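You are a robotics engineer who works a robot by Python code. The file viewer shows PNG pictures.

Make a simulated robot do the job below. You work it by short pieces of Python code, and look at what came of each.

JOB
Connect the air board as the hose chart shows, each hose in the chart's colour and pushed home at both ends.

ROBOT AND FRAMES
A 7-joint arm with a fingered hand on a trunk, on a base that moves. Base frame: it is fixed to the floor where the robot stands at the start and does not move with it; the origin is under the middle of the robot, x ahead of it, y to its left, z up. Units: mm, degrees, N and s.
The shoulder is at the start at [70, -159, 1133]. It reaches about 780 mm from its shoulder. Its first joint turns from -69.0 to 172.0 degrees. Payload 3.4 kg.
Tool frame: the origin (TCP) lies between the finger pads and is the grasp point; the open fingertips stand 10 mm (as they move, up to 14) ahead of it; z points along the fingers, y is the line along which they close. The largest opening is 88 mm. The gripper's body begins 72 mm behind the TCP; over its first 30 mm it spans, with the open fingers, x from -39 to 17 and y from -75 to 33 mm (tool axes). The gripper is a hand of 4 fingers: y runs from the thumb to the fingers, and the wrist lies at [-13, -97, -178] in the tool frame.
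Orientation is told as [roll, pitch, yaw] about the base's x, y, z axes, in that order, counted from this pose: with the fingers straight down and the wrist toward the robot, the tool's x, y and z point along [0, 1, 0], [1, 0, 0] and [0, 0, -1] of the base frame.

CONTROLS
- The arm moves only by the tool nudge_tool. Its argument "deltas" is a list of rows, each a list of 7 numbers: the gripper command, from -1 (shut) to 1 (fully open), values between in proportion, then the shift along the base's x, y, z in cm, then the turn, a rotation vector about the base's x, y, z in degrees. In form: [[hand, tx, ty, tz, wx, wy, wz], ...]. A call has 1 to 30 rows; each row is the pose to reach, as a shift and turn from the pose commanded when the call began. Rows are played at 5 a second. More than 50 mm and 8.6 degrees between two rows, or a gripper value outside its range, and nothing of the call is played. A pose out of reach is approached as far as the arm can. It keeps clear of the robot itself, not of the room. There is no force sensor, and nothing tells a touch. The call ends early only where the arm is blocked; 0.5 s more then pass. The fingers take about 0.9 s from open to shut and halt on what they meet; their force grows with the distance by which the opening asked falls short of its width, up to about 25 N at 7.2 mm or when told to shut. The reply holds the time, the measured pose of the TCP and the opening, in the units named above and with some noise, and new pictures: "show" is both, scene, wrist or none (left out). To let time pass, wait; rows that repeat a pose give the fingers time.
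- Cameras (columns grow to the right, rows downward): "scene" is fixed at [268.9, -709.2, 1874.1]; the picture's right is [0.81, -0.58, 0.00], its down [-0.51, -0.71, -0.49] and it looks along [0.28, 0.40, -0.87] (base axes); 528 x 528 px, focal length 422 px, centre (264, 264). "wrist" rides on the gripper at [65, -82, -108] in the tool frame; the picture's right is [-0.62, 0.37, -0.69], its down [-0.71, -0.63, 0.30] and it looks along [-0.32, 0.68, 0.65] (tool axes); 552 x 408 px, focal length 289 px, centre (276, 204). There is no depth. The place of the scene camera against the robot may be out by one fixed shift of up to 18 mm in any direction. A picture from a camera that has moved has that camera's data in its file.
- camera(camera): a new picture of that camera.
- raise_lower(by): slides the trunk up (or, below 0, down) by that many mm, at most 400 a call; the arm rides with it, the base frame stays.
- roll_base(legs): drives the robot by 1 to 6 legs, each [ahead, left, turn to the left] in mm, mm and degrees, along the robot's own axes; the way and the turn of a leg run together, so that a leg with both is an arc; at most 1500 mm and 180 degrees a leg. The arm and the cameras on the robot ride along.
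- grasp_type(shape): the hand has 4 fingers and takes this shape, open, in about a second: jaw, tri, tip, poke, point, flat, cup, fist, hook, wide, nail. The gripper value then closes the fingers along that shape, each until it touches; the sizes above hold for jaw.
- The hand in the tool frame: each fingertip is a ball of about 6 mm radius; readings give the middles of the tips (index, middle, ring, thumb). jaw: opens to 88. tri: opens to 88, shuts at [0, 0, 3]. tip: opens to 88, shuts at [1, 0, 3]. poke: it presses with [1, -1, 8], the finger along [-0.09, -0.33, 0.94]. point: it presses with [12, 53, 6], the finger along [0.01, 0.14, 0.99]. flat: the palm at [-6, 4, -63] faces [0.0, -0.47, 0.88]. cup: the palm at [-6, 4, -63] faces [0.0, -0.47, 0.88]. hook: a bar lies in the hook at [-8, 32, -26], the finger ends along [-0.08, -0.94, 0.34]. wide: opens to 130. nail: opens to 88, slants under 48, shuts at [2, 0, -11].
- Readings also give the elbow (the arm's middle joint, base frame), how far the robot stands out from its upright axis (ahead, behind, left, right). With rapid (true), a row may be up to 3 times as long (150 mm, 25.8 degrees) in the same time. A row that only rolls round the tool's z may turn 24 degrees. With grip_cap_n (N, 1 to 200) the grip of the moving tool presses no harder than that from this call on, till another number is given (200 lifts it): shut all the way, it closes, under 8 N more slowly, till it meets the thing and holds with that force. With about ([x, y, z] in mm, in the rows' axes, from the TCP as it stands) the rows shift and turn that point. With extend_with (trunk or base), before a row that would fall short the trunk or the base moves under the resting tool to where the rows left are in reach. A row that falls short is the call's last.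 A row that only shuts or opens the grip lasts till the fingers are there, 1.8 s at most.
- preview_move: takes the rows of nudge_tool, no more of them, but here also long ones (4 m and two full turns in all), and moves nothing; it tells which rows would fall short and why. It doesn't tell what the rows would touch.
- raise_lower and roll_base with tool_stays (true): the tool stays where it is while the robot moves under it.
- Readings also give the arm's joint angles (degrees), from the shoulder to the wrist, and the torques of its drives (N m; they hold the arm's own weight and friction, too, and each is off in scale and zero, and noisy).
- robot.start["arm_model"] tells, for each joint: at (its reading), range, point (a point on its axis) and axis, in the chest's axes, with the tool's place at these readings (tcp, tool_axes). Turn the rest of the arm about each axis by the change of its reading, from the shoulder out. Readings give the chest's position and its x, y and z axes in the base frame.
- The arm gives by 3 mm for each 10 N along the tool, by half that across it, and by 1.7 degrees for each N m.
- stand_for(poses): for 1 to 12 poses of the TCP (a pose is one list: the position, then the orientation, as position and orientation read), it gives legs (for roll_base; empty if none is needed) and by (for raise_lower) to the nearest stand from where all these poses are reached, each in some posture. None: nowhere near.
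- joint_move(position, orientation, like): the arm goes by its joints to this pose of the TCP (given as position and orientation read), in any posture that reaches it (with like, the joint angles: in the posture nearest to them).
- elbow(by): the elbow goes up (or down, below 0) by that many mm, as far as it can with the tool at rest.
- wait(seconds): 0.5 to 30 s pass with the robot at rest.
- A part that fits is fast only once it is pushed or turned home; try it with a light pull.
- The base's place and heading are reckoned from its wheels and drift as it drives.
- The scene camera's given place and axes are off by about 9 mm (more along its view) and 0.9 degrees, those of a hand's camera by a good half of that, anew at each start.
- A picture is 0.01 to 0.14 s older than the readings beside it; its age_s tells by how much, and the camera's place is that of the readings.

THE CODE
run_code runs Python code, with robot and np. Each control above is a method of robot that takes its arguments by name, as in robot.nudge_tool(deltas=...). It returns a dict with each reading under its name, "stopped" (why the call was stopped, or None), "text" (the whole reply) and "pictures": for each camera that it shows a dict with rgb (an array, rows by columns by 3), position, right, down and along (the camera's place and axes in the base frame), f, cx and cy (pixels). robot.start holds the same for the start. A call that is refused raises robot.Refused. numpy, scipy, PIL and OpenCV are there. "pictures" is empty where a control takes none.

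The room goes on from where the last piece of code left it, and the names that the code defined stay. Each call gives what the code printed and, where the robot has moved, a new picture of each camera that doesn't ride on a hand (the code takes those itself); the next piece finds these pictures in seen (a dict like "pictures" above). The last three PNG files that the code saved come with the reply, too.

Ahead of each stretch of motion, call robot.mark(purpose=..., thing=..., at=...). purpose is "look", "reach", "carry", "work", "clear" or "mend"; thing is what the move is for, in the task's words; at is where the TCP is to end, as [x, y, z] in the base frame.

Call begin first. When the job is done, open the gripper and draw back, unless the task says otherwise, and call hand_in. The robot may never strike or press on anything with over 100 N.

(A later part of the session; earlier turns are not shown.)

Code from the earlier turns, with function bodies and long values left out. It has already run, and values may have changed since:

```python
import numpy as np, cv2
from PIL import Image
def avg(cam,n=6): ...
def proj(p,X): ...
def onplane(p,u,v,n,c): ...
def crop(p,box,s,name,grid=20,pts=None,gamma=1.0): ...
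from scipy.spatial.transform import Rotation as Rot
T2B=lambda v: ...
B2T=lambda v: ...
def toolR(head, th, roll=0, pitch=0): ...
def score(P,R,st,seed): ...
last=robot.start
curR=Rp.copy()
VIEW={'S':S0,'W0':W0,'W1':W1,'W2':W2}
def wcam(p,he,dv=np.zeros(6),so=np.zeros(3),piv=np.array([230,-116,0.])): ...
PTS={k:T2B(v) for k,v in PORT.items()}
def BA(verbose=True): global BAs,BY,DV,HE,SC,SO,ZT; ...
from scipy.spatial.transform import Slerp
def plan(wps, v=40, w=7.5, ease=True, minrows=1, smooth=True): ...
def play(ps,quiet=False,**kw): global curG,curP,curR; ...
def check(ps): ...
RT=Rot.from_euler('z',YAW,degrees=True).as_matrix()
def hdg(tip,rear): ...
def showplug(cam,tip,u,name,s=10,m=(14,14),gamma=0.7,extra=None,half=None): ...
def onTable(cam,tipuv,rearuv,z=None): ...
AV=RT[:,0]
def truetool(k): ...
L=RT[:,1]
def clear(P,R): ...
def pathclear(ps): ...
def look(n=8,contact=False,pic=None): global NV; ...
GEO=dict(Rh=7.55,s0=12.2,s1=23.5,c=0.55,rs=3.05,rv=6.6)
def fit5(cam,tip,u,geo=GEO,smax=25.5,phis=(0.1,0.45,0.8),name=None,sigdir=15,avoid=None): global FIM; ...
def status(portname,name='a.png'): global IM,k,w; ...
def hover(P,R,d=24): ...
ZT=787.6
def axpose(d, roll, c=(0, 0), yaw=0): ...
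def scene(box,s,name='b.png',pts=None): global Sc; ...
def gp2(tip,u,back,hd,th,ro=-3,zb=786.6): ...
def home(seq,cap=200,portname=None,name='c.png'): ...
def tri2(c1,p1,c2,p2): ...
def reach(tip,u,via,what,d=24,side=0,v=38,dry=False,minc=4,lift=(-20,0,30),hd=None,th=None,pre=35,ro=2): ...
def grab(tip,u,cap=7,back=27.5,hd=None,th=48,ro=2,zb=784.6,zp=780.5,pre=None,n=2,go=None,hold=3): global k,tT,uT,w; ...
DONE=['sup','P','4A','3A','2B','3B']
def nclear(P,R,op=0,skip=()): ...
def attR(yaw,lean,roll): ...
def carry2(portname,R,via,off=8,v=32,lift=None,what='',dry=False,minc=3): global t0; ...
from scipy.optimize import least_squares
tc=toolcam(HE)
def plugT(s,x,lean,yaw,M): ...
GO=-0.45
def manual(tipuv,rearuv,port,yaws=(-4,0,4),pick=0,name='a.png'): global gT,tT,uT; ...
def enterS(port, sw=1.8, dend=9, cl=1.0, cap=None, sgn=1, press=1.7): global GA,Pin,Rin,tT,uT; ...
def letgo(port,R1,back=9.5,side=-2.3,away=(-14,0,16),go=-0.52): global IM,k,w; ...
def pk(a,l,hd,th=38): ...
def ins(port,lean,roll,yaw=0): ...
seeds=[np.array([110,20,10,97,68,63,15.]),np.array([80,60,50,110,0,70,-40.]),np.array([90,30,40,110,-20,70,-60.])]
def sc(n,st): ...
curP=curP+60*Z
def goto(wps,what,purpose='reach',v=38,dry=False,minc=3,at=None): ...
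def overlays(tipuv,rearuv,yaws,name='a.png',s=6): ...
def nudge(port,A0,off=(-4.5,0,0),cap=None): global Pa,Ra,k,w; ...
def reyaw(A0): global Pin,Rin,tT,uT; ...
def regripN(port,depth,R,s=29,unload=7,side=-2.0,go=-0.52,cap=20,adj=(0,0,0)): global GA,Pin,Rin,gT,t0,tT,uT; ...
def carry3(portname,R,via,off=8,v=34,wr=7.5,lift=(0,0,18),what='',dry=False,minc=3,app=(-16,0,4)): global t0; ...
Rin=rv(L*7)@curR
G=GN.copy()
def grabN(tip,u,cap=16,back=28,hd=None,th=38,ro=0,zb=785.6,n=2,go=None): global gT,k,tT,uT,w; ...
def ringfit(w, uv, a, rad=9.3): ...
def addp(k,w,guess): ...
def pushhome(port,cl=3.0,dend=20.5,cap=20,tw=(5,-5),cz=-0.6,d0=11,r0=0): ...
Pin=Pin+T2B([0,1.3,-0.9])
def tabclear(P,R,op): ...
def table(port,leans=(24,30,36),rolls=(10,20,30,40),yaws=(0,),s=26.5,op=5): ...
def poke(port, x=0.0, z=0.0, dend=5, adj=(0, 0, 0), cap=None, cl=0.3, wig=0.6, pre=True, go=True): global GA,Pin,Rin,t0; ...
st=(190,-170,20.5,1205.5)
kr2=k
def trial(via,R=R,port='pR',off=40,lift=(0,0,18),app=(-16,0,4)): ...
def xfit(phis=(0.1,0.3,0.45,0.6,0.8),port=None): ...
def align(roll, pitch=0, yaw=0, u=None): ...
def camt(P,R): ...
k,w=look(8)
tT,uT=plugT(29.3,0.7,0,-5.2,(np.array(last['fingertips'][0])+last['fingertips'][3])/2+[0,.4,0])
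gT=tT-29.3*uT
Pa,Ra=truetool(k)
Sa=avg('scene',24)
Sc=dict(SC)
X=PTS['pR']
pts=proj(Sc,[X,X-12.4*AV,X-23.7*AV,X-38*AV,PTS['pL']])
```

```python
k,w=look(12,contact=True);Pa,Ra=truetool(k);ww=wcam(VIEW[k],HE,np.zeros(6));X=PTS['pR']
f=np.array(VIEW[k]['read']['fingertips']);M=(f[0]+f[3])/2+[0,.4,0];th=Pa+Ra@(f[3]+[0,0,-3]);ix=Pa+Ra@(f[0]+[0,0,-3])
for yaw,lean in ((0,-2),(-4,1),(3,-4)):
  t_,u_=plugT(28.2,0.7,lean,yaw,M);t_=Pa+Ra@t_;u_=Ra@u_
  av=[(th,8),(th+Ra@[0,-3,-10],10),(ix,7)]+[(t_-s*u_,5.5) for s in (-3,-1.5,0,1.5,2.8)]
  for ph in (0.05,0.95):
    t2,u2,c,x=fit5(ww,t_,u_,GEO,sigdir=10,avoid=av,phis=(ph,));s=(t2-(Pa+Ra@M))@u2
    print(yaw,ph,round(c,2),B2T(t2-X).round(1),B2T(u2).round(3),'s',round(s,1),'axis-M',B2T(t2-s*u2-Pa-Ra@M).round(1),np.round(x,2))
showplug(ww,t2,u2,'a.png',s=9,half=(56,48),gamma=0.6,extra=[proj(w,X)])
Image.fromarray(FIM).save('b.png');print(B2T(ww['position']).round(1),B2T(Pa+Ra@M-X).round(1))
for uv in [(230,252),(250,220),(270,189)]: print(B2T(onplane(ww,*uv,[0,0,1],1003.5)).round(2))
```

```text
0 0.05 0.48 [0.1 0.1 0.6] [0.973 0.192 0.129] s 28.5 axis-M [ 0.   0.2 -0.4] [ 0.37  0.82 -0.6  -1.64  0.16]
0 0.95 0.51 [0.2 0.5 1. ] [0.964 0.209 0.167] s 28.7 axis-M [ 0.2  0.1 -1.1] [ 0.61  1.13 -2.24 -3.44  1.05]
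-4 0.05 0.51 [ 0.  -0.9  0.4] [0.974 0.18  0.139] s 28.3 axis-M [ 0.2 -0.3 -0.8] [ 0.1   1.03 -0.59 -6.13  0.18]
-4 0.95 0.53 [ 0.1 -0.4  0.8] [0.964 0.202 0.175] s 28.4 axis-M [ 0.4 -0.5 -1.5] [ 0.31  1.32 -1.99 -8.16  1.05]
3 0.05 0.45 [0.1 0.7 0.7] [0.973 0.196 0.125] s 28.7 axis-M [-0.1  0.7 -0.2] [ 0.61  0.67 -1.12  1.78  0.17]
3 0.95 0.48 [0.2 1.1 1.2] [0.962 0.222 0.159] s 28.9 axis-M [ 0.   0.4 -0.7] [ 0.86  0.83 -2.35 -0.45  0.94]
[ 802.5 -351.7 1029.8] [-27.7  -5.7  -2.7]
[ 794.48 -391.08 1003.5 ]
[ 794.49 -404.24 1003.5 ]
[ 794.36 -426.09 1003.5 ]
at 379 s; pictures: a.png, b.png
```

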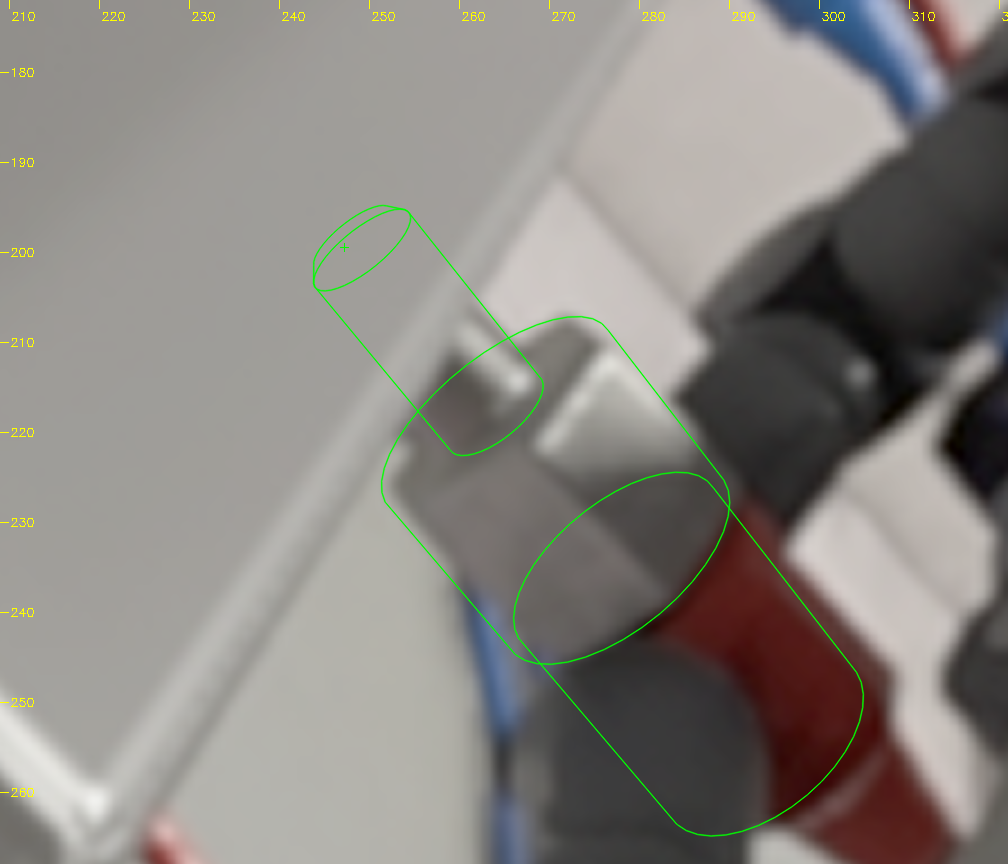

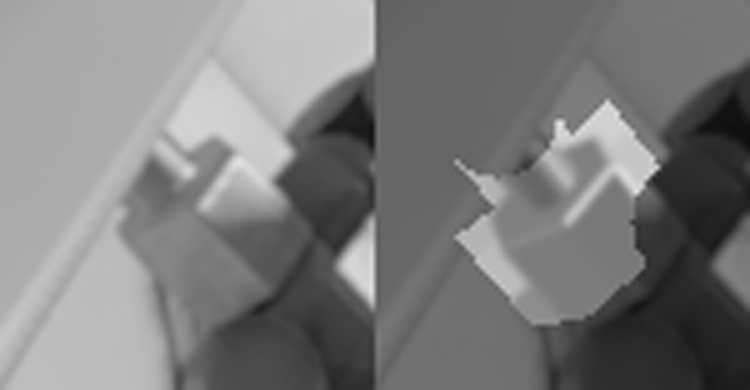

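```python
robot.mark(purpose='mend',thing='red plug at PUSHER BACK: ease off the rim',at=[float(x) for x in Pin-2.2*AV])
play([(Pin+1.0*AV,Rin,-1),(Pin-2.4*AV,Rin,-1)],quiet=True)
k,w=look(12);Pa,Ra=truetool(k);print(last['fingertips'][0],last['fingertips'][3],B2T(Pa+Ra@tT-X).round(1),B2T(Ra@uT).round(2),B2T(w['position']).round(1))
showplug(w,Pa+Ra@tT,Ra@uT,'a.png',s=9,half=(56,48),gamma=0.6,extra=[proj(w,X)])
xfit(phis=(0.1,0.9),port='pR');crop(w,(225,170,320,275),9,'b.png',gamma=0.6,grid=10)
for z in (1003.5,999.5):print([B2T(onplane(w,*uv,[0,0,1],z)).round(2) for uv in [(240,190)]])
```

```text
[1.6, 10.8, -11.3] [2.4, -9.1, -12.5] [-1.8 -0.3  0.2] [0.99 0.08 0.11] [ 798.5 -349.3 1029.2]
0.1 0.42 [-2.8  2.   0.2] [0.971 0.176 0.162] yaw -1.2 lean -4.9 [-0.75  0.99 -0.49 -6.34  0.12]
0.9 0.44 [-2.8  2.   0.1] [0.971 0.178 0.158] yaw -0.9 lean -4.7 [-0.72  0.99 -0.2  -6.36  1.08]
[array([ 796.46, -407.04, 1003.5 ])]
[array([ 796.13, -416.01,  999.5 ])]
at 380 s; pictures: scene, a.png, b.png
```

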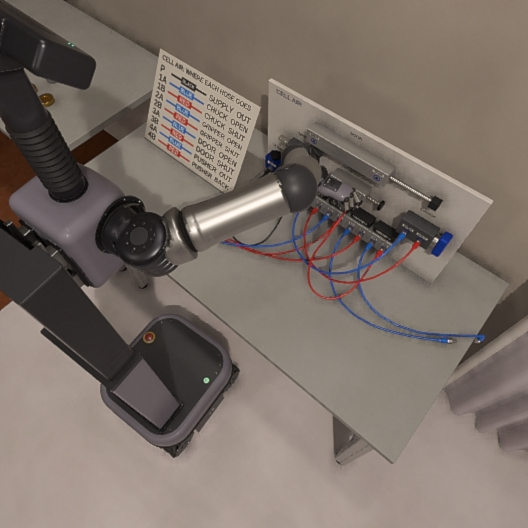

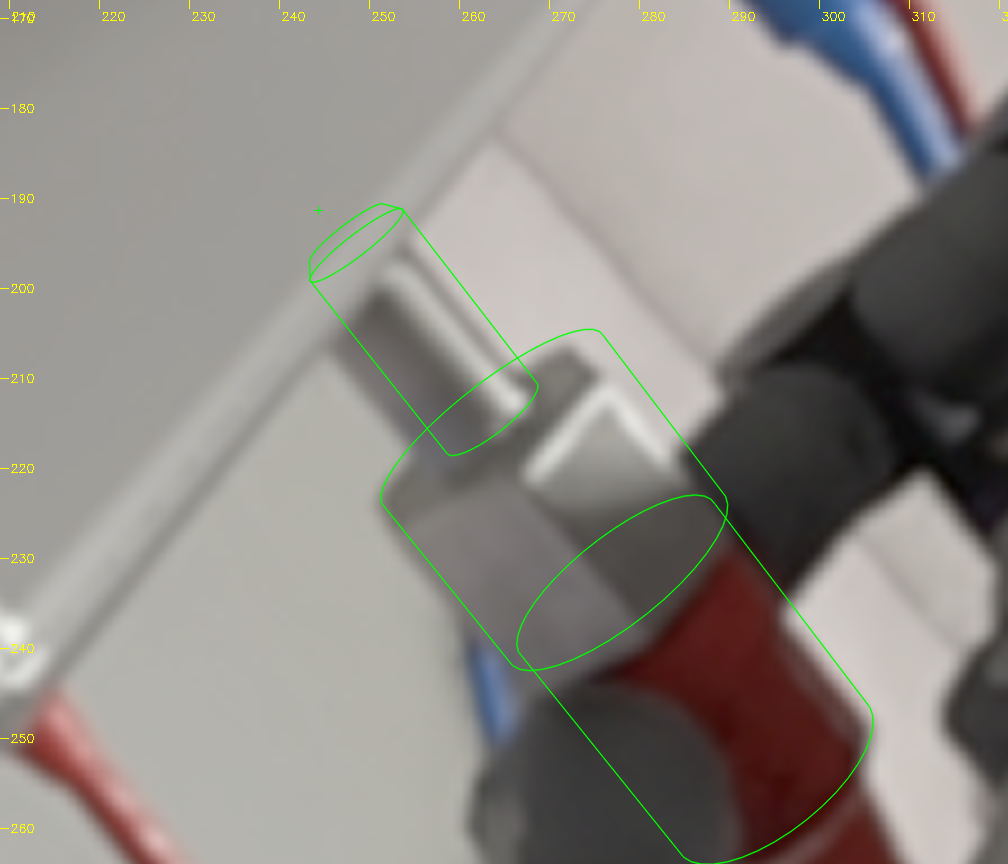

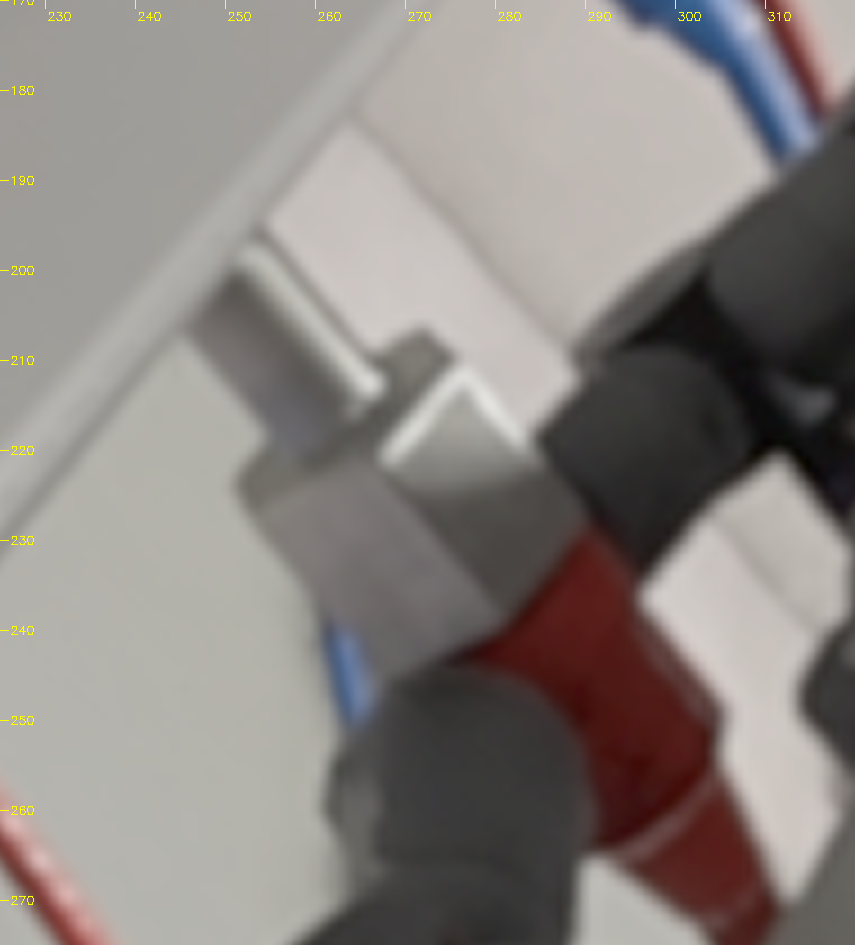

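```python
def manual2(hexuv,rearuv,port,yaws=(),pick=0,name='a.png'):
    global tT,uT,gT
    f=np.array(VIEW[k]['read']['fingertips']);M=(f[0]+f[3])/2+[0,.4,0];Pa,Ra=truetool(k);ww=wcam(VIEW[k],HE,DV.get(k,np.zeros(6)))
    for yaw in list(yaws)+[pick]:
        def res(z):
            t,u=plugT(*z,yaw,M);return np.r_[proj(tc,t-12.45*u)-hexuv,proj(tc,t-38.6*u)-rearuv]
        o=least_squares(res,[27,-1,20]);t,u=plugT(*o.x,yaw,M);v=ww['position']-(Pa+Ra@(t-12.45*u));v/=np.linalg.norm(v)
        print('yaw',yaw,'s,x,lean',o.x.round(1),res(o.x).round(1),'tip-port',B2T(Pa+Ra@t-PTS[port]).round(1),B2T(Ra@u).round(2),'tilt',round(v@Ra@u,3))
    tT,uT=t,u;gT=t-o.x[0]*u
    showplug(ww,Pa+Ra@t,Ra@u,name,s=9,half=(56,48),gamma=0.6,extra=[proj(ww,PTS[port])])
manual2(np.array([262.8,216.6]),np.array([297,257.]),'pR',yaws=(-6,-4,0),pick=-2.5)
poke('pR',x=0,adj=(0.3,-0.5,-0.25),go=False)
```

```text
yaw -6 s,x,lean [28.5 -0.4  4.6] [ 0.3  0.6 -0.3 -0.8] tip-port [-3.  -2.2 -2.5] [1.   0.03 0.05] tilt 0.204
yaw -4 s,x,lean [28.5 -0.3  2.9] [ 0.5  1.  -0.4 -1.2] tip-port [-3.  -0.9 -2. ] [1.   0.08 0.06] tilt 0.25
yaw 0 s,x,lean [28.6 -0.2 -0.1] [ 0.7  1.7 -0.5 -2.2] tip-port [-3.3  1.6 -1.3] [0.98 0.16 0.08] tilt 0.334
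yaw -2.5 s,x,lean [28.5 -0.3  1.7] [ 0.6  1.2 -0.4 -1.5] tip-port [-3.1  0.  -1.8] [0.99 0.11 0.07] tilt 0.282
gap 3.4 m [ 0.   -0.92 -0.4 ] shift [ 3.4 -0.5  1.5] clear (5.6, 'cam', 'board') (17.0, 'ixDIP', 'pusher')
at 380 s; pictures: a.png
```

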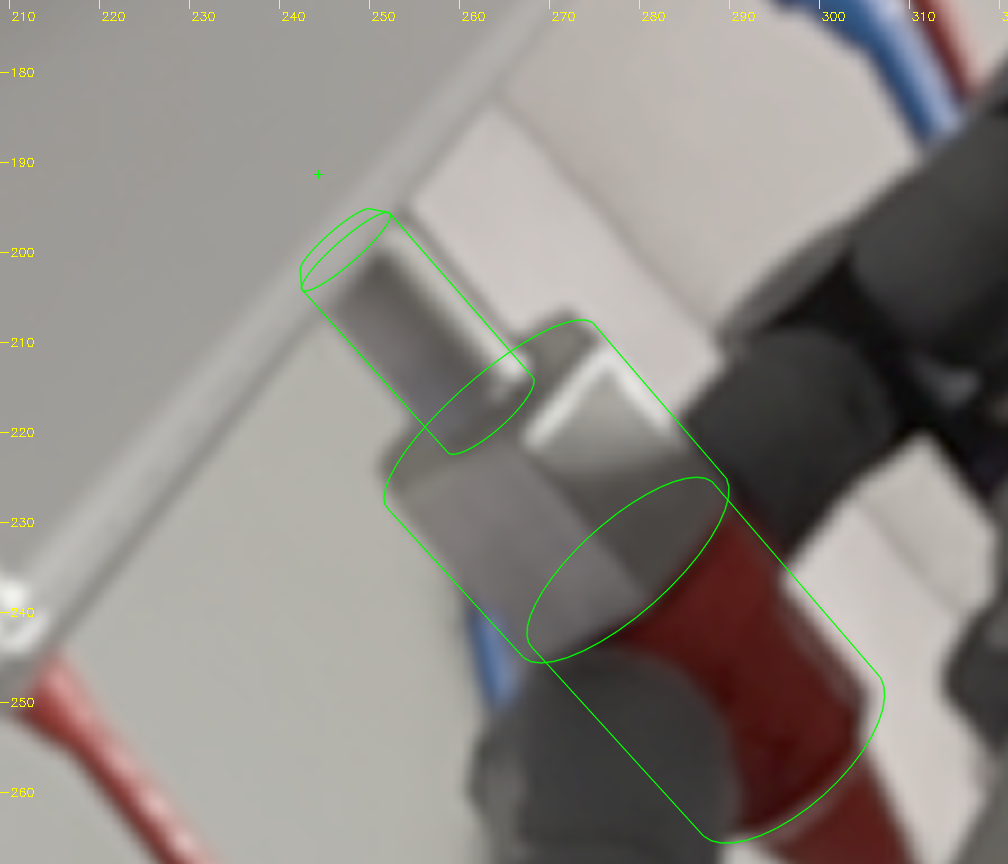

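```python
manual2(np.array([262.6,216.2]),np.array([295.3,256.6]),'pR',yaws=(-6,-4,0),pick=-1.5)
poke('pR',x=0,adj=(0.3,-0.5,-0.25),go=False)
```

```text
yaw -6 s,x,lean [28.8 -0.9  2.6] [ 0.2  0.4 -0.2 -0.5] tip-port [-2.6 -2.  -2. ] [1.   0.05 0.08] tilt 0.228
yaw -4 s,x,lean [28.8 -0.8  0.9] [ 0.3  0.8 -0.3 -0.9] tip-port [-2.7 -0.7 -1.5] [0.99 0.09 0.09] tilt 0.272
yaw 0 s,x,lean [28.9 -0.6 -2. ] [ 0.6  1.6 -0.4 -2. ] tip-port [-3.   1.8 -0.8] [0.98 0.18 0.11] tilt 0.355
yaw -1.5 s,x,lean [28.9 -0.7 -1. ] [ 0.5  1.3 -0.4 -1.6] tip-port [-2.9  0.9 -1.1] [0.98 0.14 0.1 ] tilt 0.325
gap 3.2 m [ 0.   -0.92 -0.4 ] shift [ 3.2 -1.4  0.8] clear (5.8, 'cam', 'board') (17.2, 'ixDIP', 'pusher')
at 380 s; pictures: a.png
```

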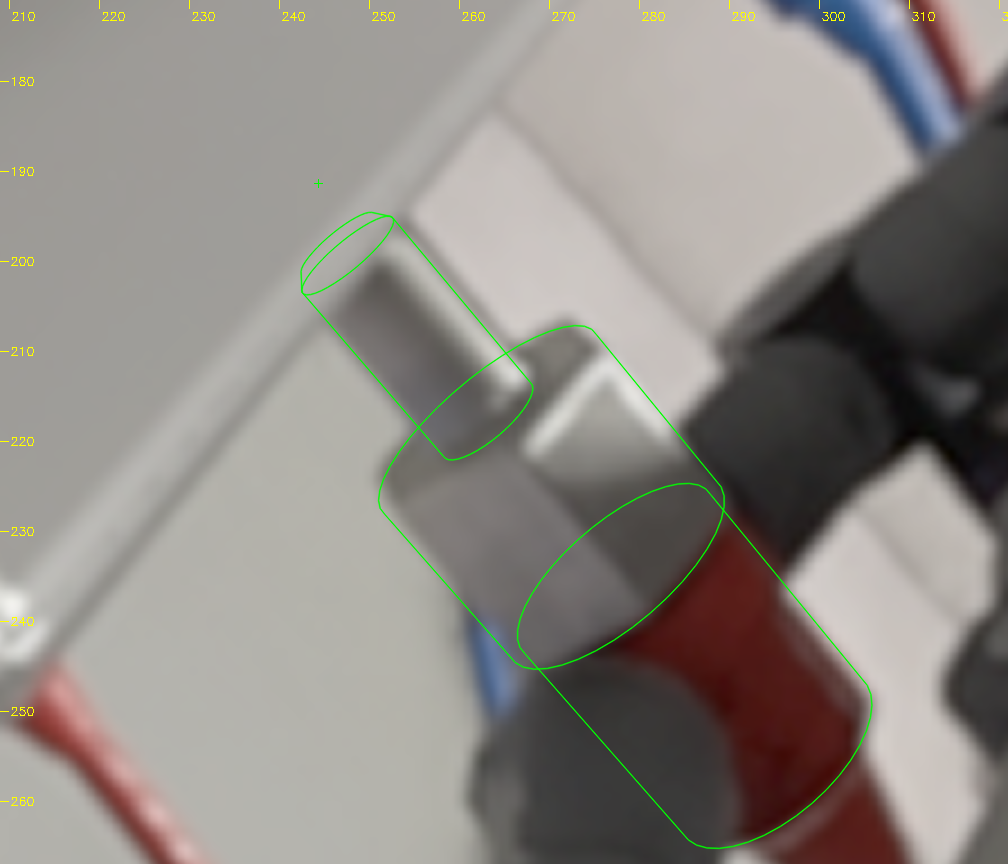

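```python
poke('pR',x=0.6,z=-0.35,adj=(0.3,-0.5,-0.25),dend=4.2,wig=0.7,cl=0.5)
```

```text
gap 3.2 m [ 0.   -0.92 -0.4 ] shift [ 3.2 -1.8  0.3] clear (6.6, 'cam', 'board') (18.0, 'ixDIP', 'pusher')
defl [-2.4 -1.8 -0.1] F [2.8 0.5 0.2] tips [  3.2  10.8 -11.7] [  0.4  -8.7 -12.6] sep 19.7 tip-port [ 2.2 -1.9 -0.7]
clock 382.2
at 382 s; pictures: scene, c.png, a.png
```

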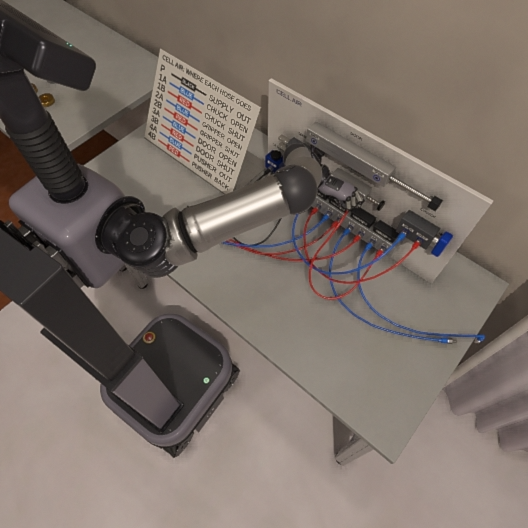

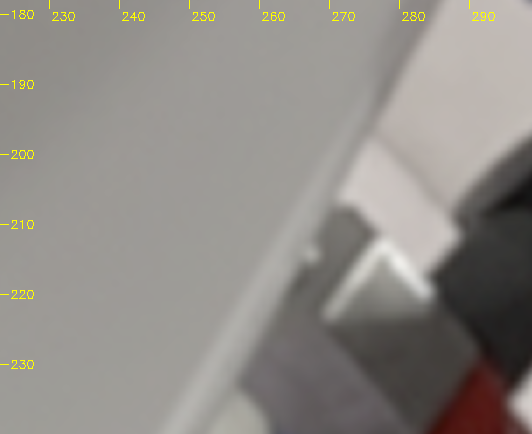

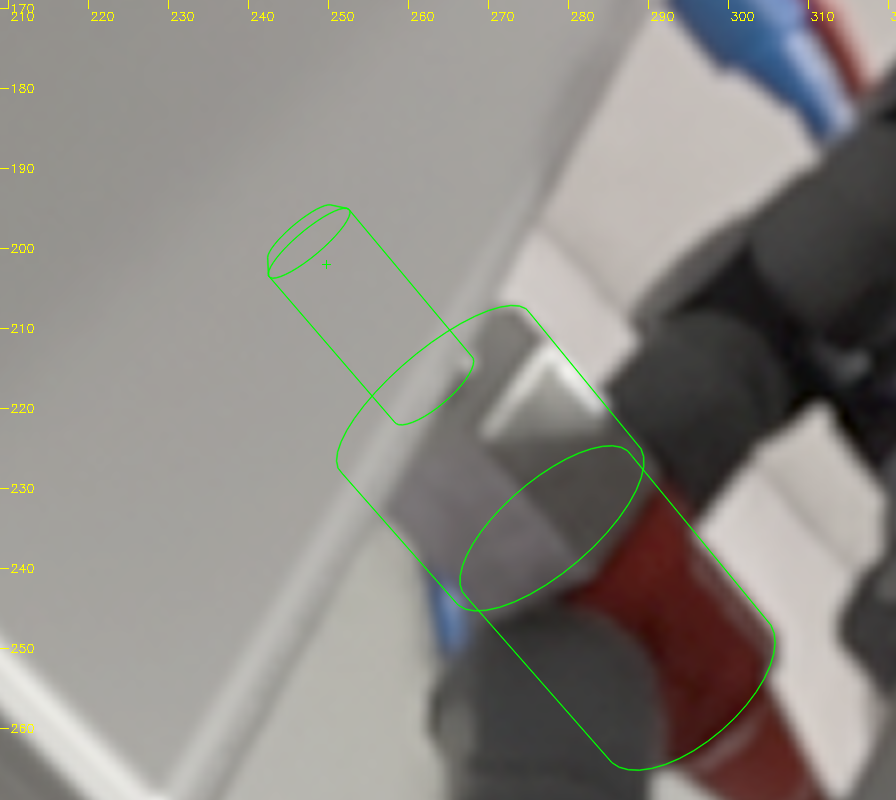

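```python
Pa,Ra=truetool(k);f=np.array(last['fingertips']);M=(f[0]+f[3])/2+[0,.4,0];X=PTS['pR']+T2B([0.3,-0.5,-0.25])
manual2(np.array([263.8,217.6]),np.array([295.5,256.8]),'pR',yaws=(-2,2,6),pick=4)
print('pinch',B2T(Pa+Ra@gT-X).round(1),'cmd pinch',B2T(curP+curR@gT-X).round(1),gT.round(1))
def uvec(lean,yaw):
    l=np.radians(lean);y=np.radians(yaw);return np.array([np.cos(l)*np.cos(y),-np.sin(y),np.sin(l)*np.cos(y)])
for lean,roll in ((12,-25),(18,-26),(22,-27)):
    R1=align(roll,0,0,uvec(lean,-3))
    for d in (6,12.5):
        P1=X+(d-28.7)*AV-R1@gT;print(lean,roll,d,clear(P1,R1),camt(P1,R1),round(np.degrees(Rot.from_matrix(R1@curR.T).magnitude()),1))
```

```text
yaw -2 s,x,lean [28.3 -1.3 -1.3] [ 0.2  0.6 -0.2 -0.8] tip-port [ 1.6 -2.5 -0.8] [0.98 0.14 0.11] tilt 0.328
yaw 2 s,x,lean [28.4 -1.1 -4. ] [ 0.5  1.5 -0.3 -2. ] tip-port [ 1.2 -0.1 -0.2] [0.97 0.22 0.13] tilt 0.407
yaw 6 s,x,lean [28.6 -0.9 -6.3] [ 0.6  2.5 -0.5 -3.3] tip-port [0.7 2.2 0.2] [0.95 0.3  0.13] tilt 0.478
yaw 4 s,x,lean [28.5 -1.  -5.2] [ 0.6  2.  -0.4 -2.6] tip-port [1.  1.1 0. ] [0.96 0.26 0.13] tilt 0.443
pinch [-26.6  -5.8  -3.4] cmd pinch [-24.1  -3.9  -3.4] [  1.9   1.5 -11.2]
12 -25 6 (5.6, 'cam', 'door') [ 808. -340. 1041.] 5.9
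12 -25 12.5 (1.1, 'cam', 'board') [ 815. -340. 1041.] 5.9
18 -26 6 (4.5, 'cam', 'door') [ 796. -338. 1042.] 11.1
18 -26 12.5 (4.5, 'cam', 'door') [ 803. -338. 1042.] 11.1
22 -27 6 (6.2, 'cam', 'door') [ 788. -336. 1041.] 15.0
22 -27 12.5 (5.2, 'cam', 'door') [ 794. -336. 1041.] 15.0
at 382 s; pictures: a.png
```

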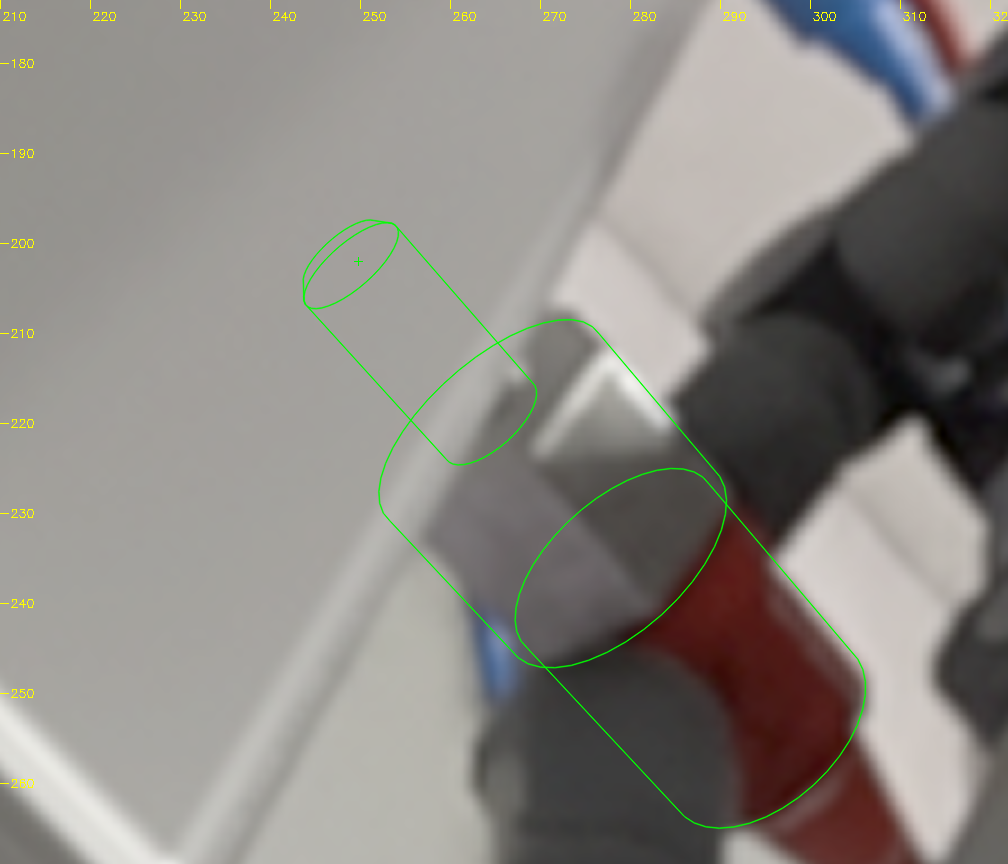

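```python
GA=gT.copy();G0=curP+curR@GA;R1=align(-27,0,0,uvec(20,-3));G1=X+T2B([-23.3,0.9,0.1]);sl=Slerp([0,1],Rot.from_matrix([curR,R1]))
ps=[(G0+(G1-G0)*a_-sl(b_).as_matrix()@GA,sl(b_).as_matrix(),-1) for a_,b_ in ((0.3,0.1),(0.6,0.3),(0.85,0.55),(1,0.8),(1,1))]
print([clear(p,r) for p,r,g in ps])
robot.mark(purpose='work',thing='push the plug home in port pR',at=[float(x) for x in ps[-1][0]+8*AV])
play(ps,quiet=True)
Rin=R1;uT=R1.T@AV;tT=GA+28.5*uT;Pin=X-R1@tT
status('pR','c.png');Pa,Ra=truetool(k);showplug(w,Pa+Ra@tT,Ra@uT,'a.png',s=8,half=(56,50),gamma=0.6,extra=[proj(w,PTS['pR'])]);print(B2T(w['position']).round(1))
```

```text
[(8.2, 'cam', 'board'), (8.8, 'cam', 'gripper'), (7.4, 'cam', 'door'), (6.2, 'cam', 'door'), (6.1, 'cam', 'door')]
defl [-2.1 -2.2 -1.3] F [2.6 4.1 2.3] tips [  3.   11.1 -10. ] [  0.4  -7.9 -12.7] sep 19.4 tip-port [ 3.5 -2.  -1.5]
[ 788.8 -345.3 1034.8]
at 384 s; pictures: scene, c.png, a.png
```

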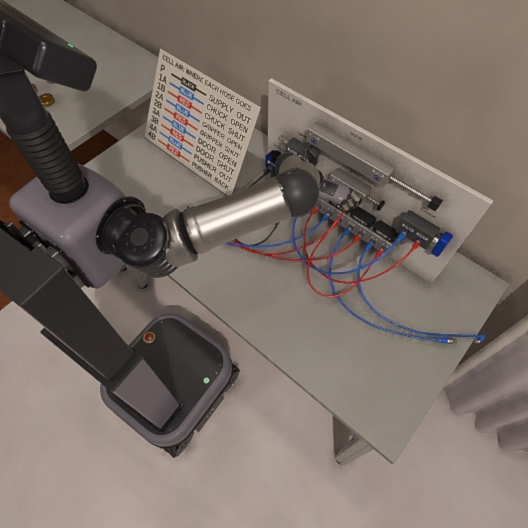

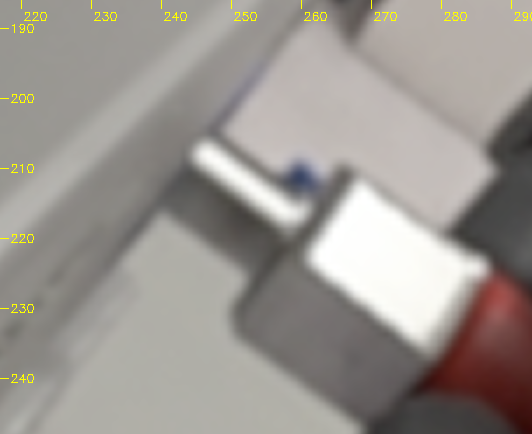

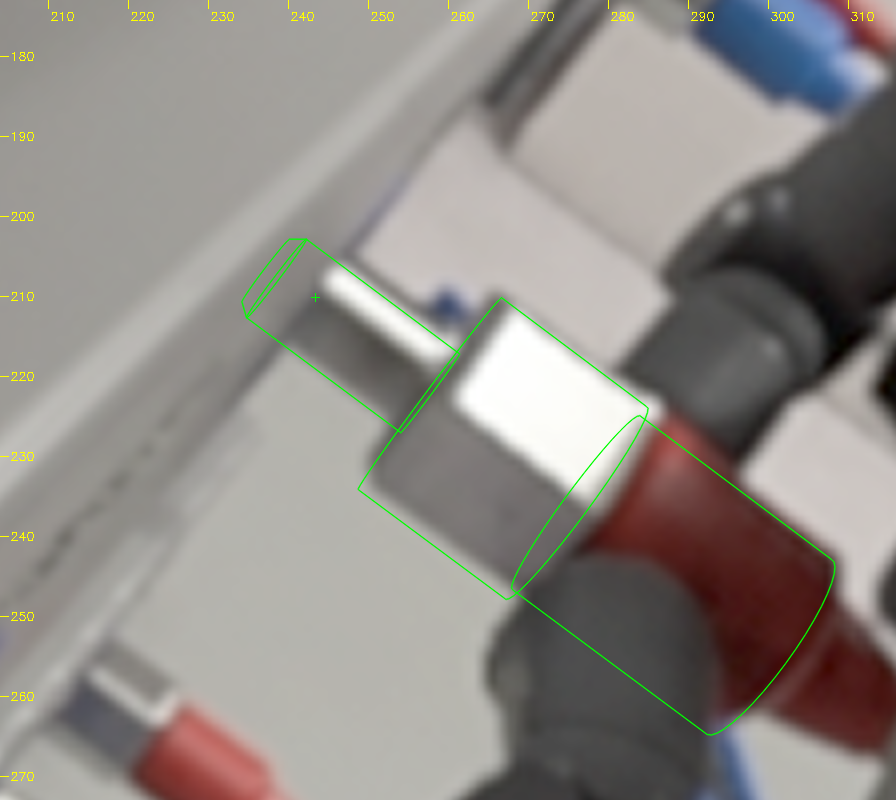

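```python
seq=[(7,-1,1.3,0.2),(8.5,0.5,1.7,0.2),(10,-0.5,2.0,0.2)]
print([clear(*axpose(d-3,r,(0,0))[:2]) for d,r,_,_ in seq])
F=home(seq,cap=21,portname='pR')
Pa,Ra=truetool(k);showplug(w,Pa+Ra@tT,Ra@uT,'a.png',s=8,half=(56,50),gamma=0.6,extra=[proj(w,PTS['pR'])]);print(last['clock'])
```

```text
[(6.7, 'cam', 'gripper'), (5.0, 'cam', 'door'), (7.2, 'cam', 'door')]
defl [-3.7 -2.1 -1.1] F [8.4 2.1 1.6] tips [  1.4  10.5 -10.3] [  2.1  -9.  -11.6] sep 19.6 tip-port [ 6.7 -0.8 -1.2]
384.9
at 385 s; pictures: scene, c.png, a.png
```

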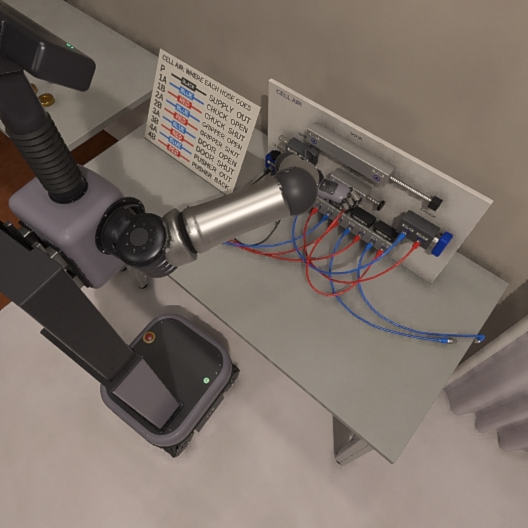

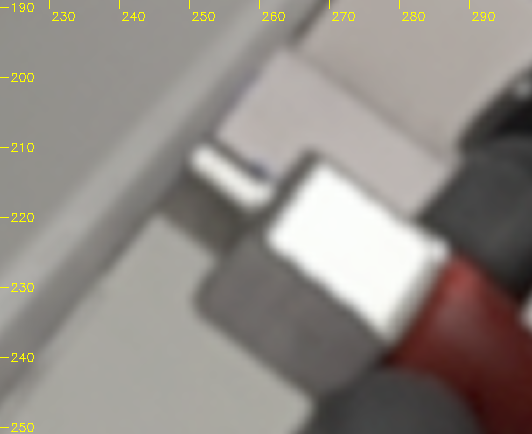

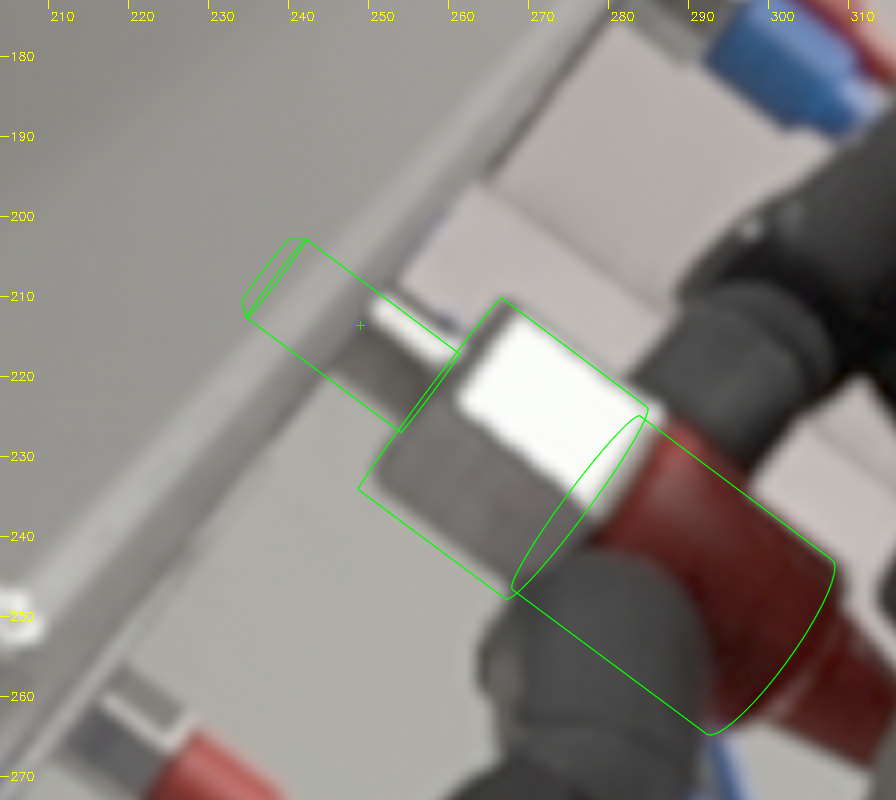

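```python
print(pushhome('pR',cl=4.2,dend=21,cap=22,tw=(-2,1),d0=11.5,cz=0.2))
```

```text
clear ((3.6, 'cam', 'door'), (11.0, 'ixTip', 'pusher'))
defl [-7.8 -3.5 -0.2] F [14.7  3.7  1. ] tips [  1.7  10.7 -11. ] [  0.6  -8.6 -12.3] sep 19.4 tip-port [13.6 -0.2 -0.2]
(np.float64(13.572155577483361), array([14.68849143,  3.70867876,  1.02375866]))
at 387 s; pictures: scene, c.png, a.png
```

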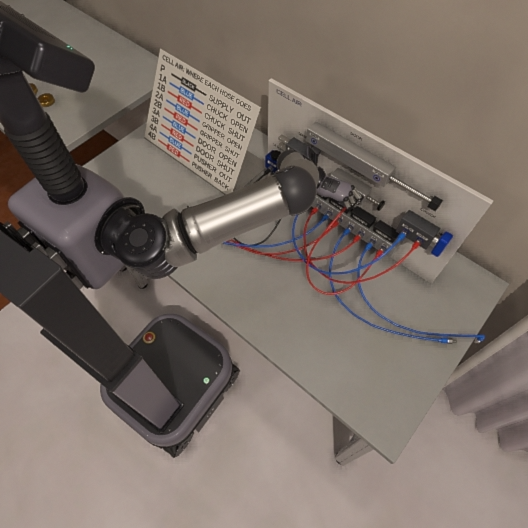

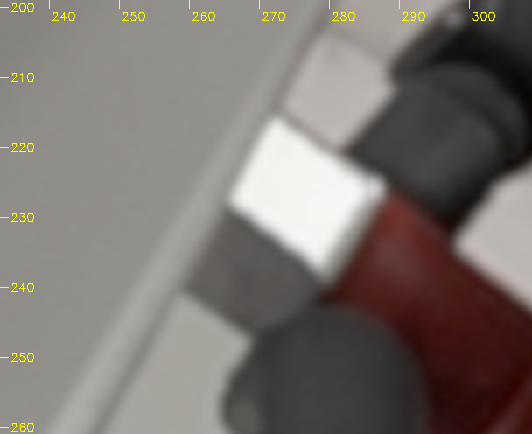

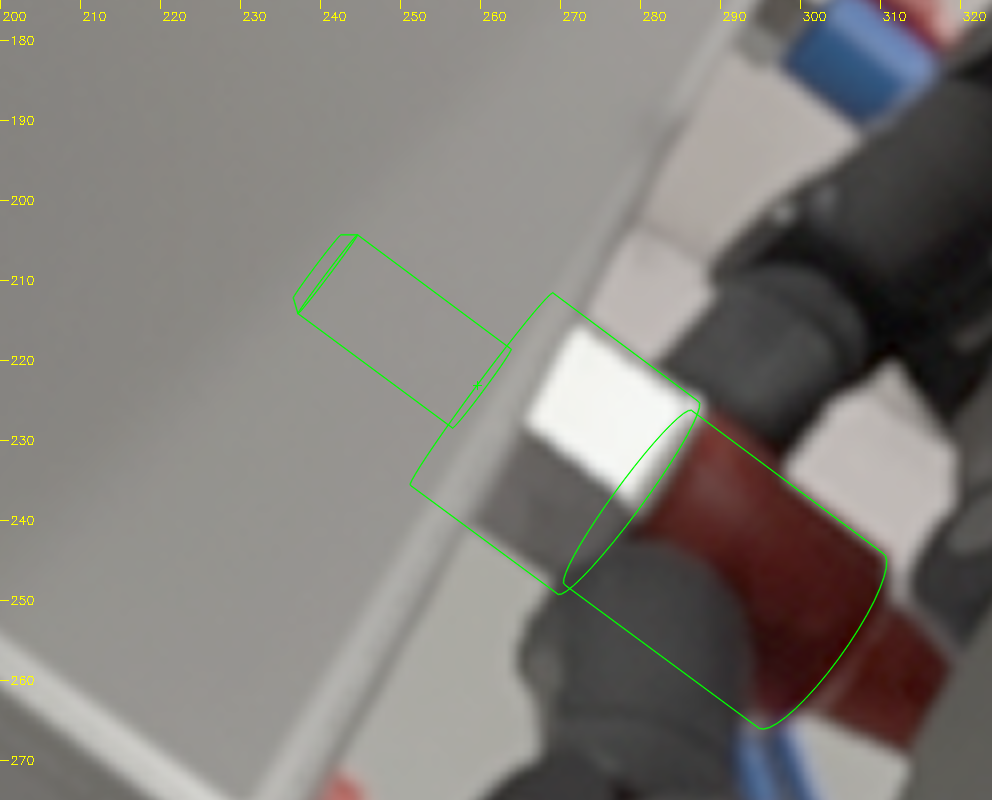

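```python
letgo('pR',attR(2,34,-22),back=9.5,side=-3.5,away=(-20,2,14));print(DONE,last['clock'],np.round(last['joint angles']))
```

```text
['sup', 'P', '4A', '3A', '2B', '3B', '4B', '2A', '1B', '1A', 'cR', 'cL', 'pR'] 388.2 [112.  48.  36. 106.  39.  91. -12.]
at 388 s; pictures: scene, a.png
```

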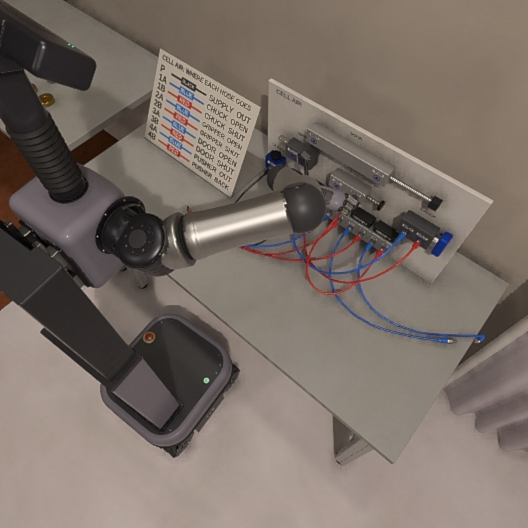

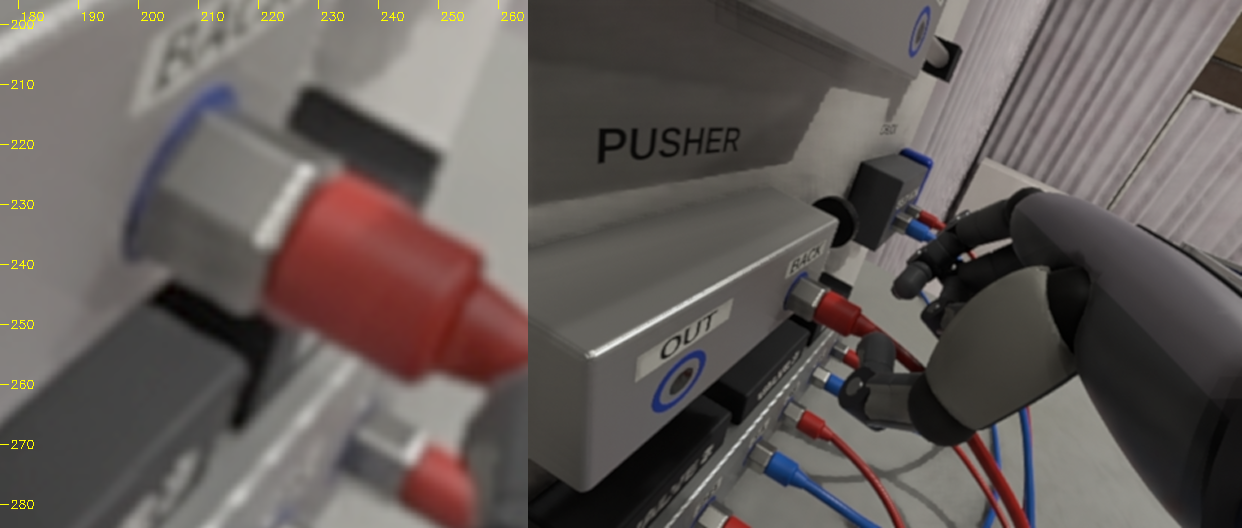

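```python
print({p:proj(w,PTS[p]).round(1) for p in ('pL','dR')})
addp(k,w,{'pL':proj(w,PTS['pL']),'dR':(303,24)})
DONE.append('gL');table('gR',leans=(22,),rolls=(-20,0,10,20,25,30,35),s=28);DONE.remove('gL')
for port in ('gL','gR'):
  for roll in (0,15,25,35): 
    m,q=max((score(*ins(port,22,roll),st,s_) for s_ in seeds),key=lambda x:x[0]);print(port,roll,round(m,1),np.round(q))
wr=wcam(VIEW[kr2],HE)
for nm,a_,b_ in (('b2F',(13,119),(62,135)),('r3F',(148.5,93),(157,115.5)),('r4F',(192,116),(211,141))):
    t_,u_=onTable(wr,a_,b_);print(nm,B2T(t_).round(0),round(hdg(t_,t_-u_)))
```

```text
{'pL': array([118.1, 296. ]), 'dR': array([299.4,  26.8])}
pL [ 0.2 -1.7] 0.06; dR [ 3.5 -1.5] 0.16; {'pL': [792.7, -411.6, 975.9], 'dR': [792.2, -511.4, 1081.0]} [-0.28  0.16 -0.28  0.    0.02  0.  ]
0 22 -20 (14.9, 'thenar', 'gripper') (-8.9, 'thIP', 'gL') (-7.8, 'thIP', 'gL')
0 22 0 (15.6, 'cam', 'board') (-7.5, 'thIP', 'gL') (-8.1, 'thIP', 'gL')
0 22 10 (15.6, 'cam', 'board') (-1.5, 'thIP', 'gL') (-1.6, 'thIP', 'gL')
0 22 20 (15.6, 'cam', 'board') (4.5, 'thIP', 'gL') (4.9, 'thIP', 'gL')
0 22 25 (15.6, 'cam', 'board') (7.5, 'thIP', 'gL') (8.1, 'thTip', 'gL')
0 22 30 (14.9, 'cam', 'door') (8.4, 'thTip', 'gripper') (9.3, 'thTip', 'gL')
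0 22 35 (12.0, 'cam', 'door') (8.4, 'thTip', 'gripper') (10.4, 'thTip', 'gripper')
gL 0 42.7 [127.  24.  18.  98.  92.  69.  -6.]
gL 15 38.1 [132.  35.  19. 102.  91.  60.  -8.]
gL 25 35.4 [135.  42.  19. 104.  91.  54. -10.]
gL 35 39.2 [ 93.  70.  79. 105.  72.  76. -18.]
gR 0 39.6 [130.  28.  14. 101.  89.  66.  -7.]
gR 15 34.2 [136.  39.  14. 104.  89.  57. -10.]
gR 25 34.1 [100.  70.  71. 105.  68.  81. -20.]
gR 35 38.9 [ 96.  76.  76. 105.  73.  74. -23.]
b2F [470.  -4. 788.] 110
r3F [568. -26. 788.] 62
r4F [571. -79. 788.] 69
at 388 s; pictures: none, as the robot has not moved
```

```python
def U(hd): return RT@np.array([np.cos(np.radians(hd)),np.sin(np.radians(hd)),0])
hd=107;u=U(hd);tip=T2B([470,-3,ZT]);P,R=gp2(tip,u,28,hd,38,0)
Rg=attR(0,22,22);Pg=PTS['gL']-(40+28)*AV-Rg@G
def trip(wps):
    ps=plan(wps,v=38);return len(ps),pathclear(ps),min(nclear(p,r) for p,r,g in ps),check(ps)[:170]
A=[(T2B([720,-440,1020]),attR(8,36,-12),GO),(T2B([640,-260,985]),toolR(42,38,0),GO),(T2B([535,-95,875]),toolR(86,38,0),GO),(hover(P,R,30),R,GO)]
Cc=[(P,R,-1),(P+[0,0,18],R,-1),(T2B([520,-70,850]),toolR(85,42,0),-1),(T2B([610,-170,935]),toolR(45,38,8),-1),(T2B([680,-240,985]),attR(12,28,18),-1),(Pg,Rg,-1)]
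print(trip(A));print(trip(A+Cc))
```

```text
(17, (47.9, 'cam', 'door'), (22.0, 'ixTip', 'pR'), 'every row is in reach')
(33, (48.0, 'cam', 'door'), (22.1, 'ixTip', 'pR'), 'every row is in reach')
at 388 s; pictures: scene
```

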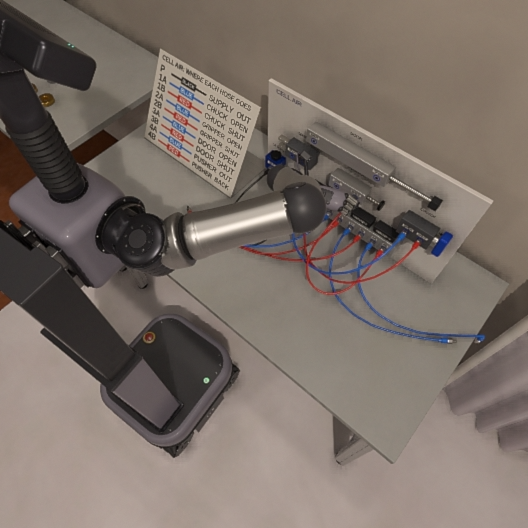

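```python
goto(A,'free plug of the blue hose from 2A',at=P)
k,w=look(6);Image.fromarray(cv2.resize(w['rgb'],None,fx=1.5,fy=1.5,interpolation=cv2.INTER_CUBIC)).save('c.png')
showplug(w,tip,u,'a.png',s=5,half=(80,60))
scene((140,170,400,310),4,'b.png')
```

```text
17 rows (47.9, 'cam', 'door') (22.0, 'ixTip', 'pR') every row is in reach
t 393.0 tcp [482.2 -42.7 802.1] err [ 0.7 -0.9  1.9] 0.2 gap 23.2 q [83, 14, 34, 120, -19, 56, -9]
at 393 s; pictures: scene, c.png, a.png, b.png
```

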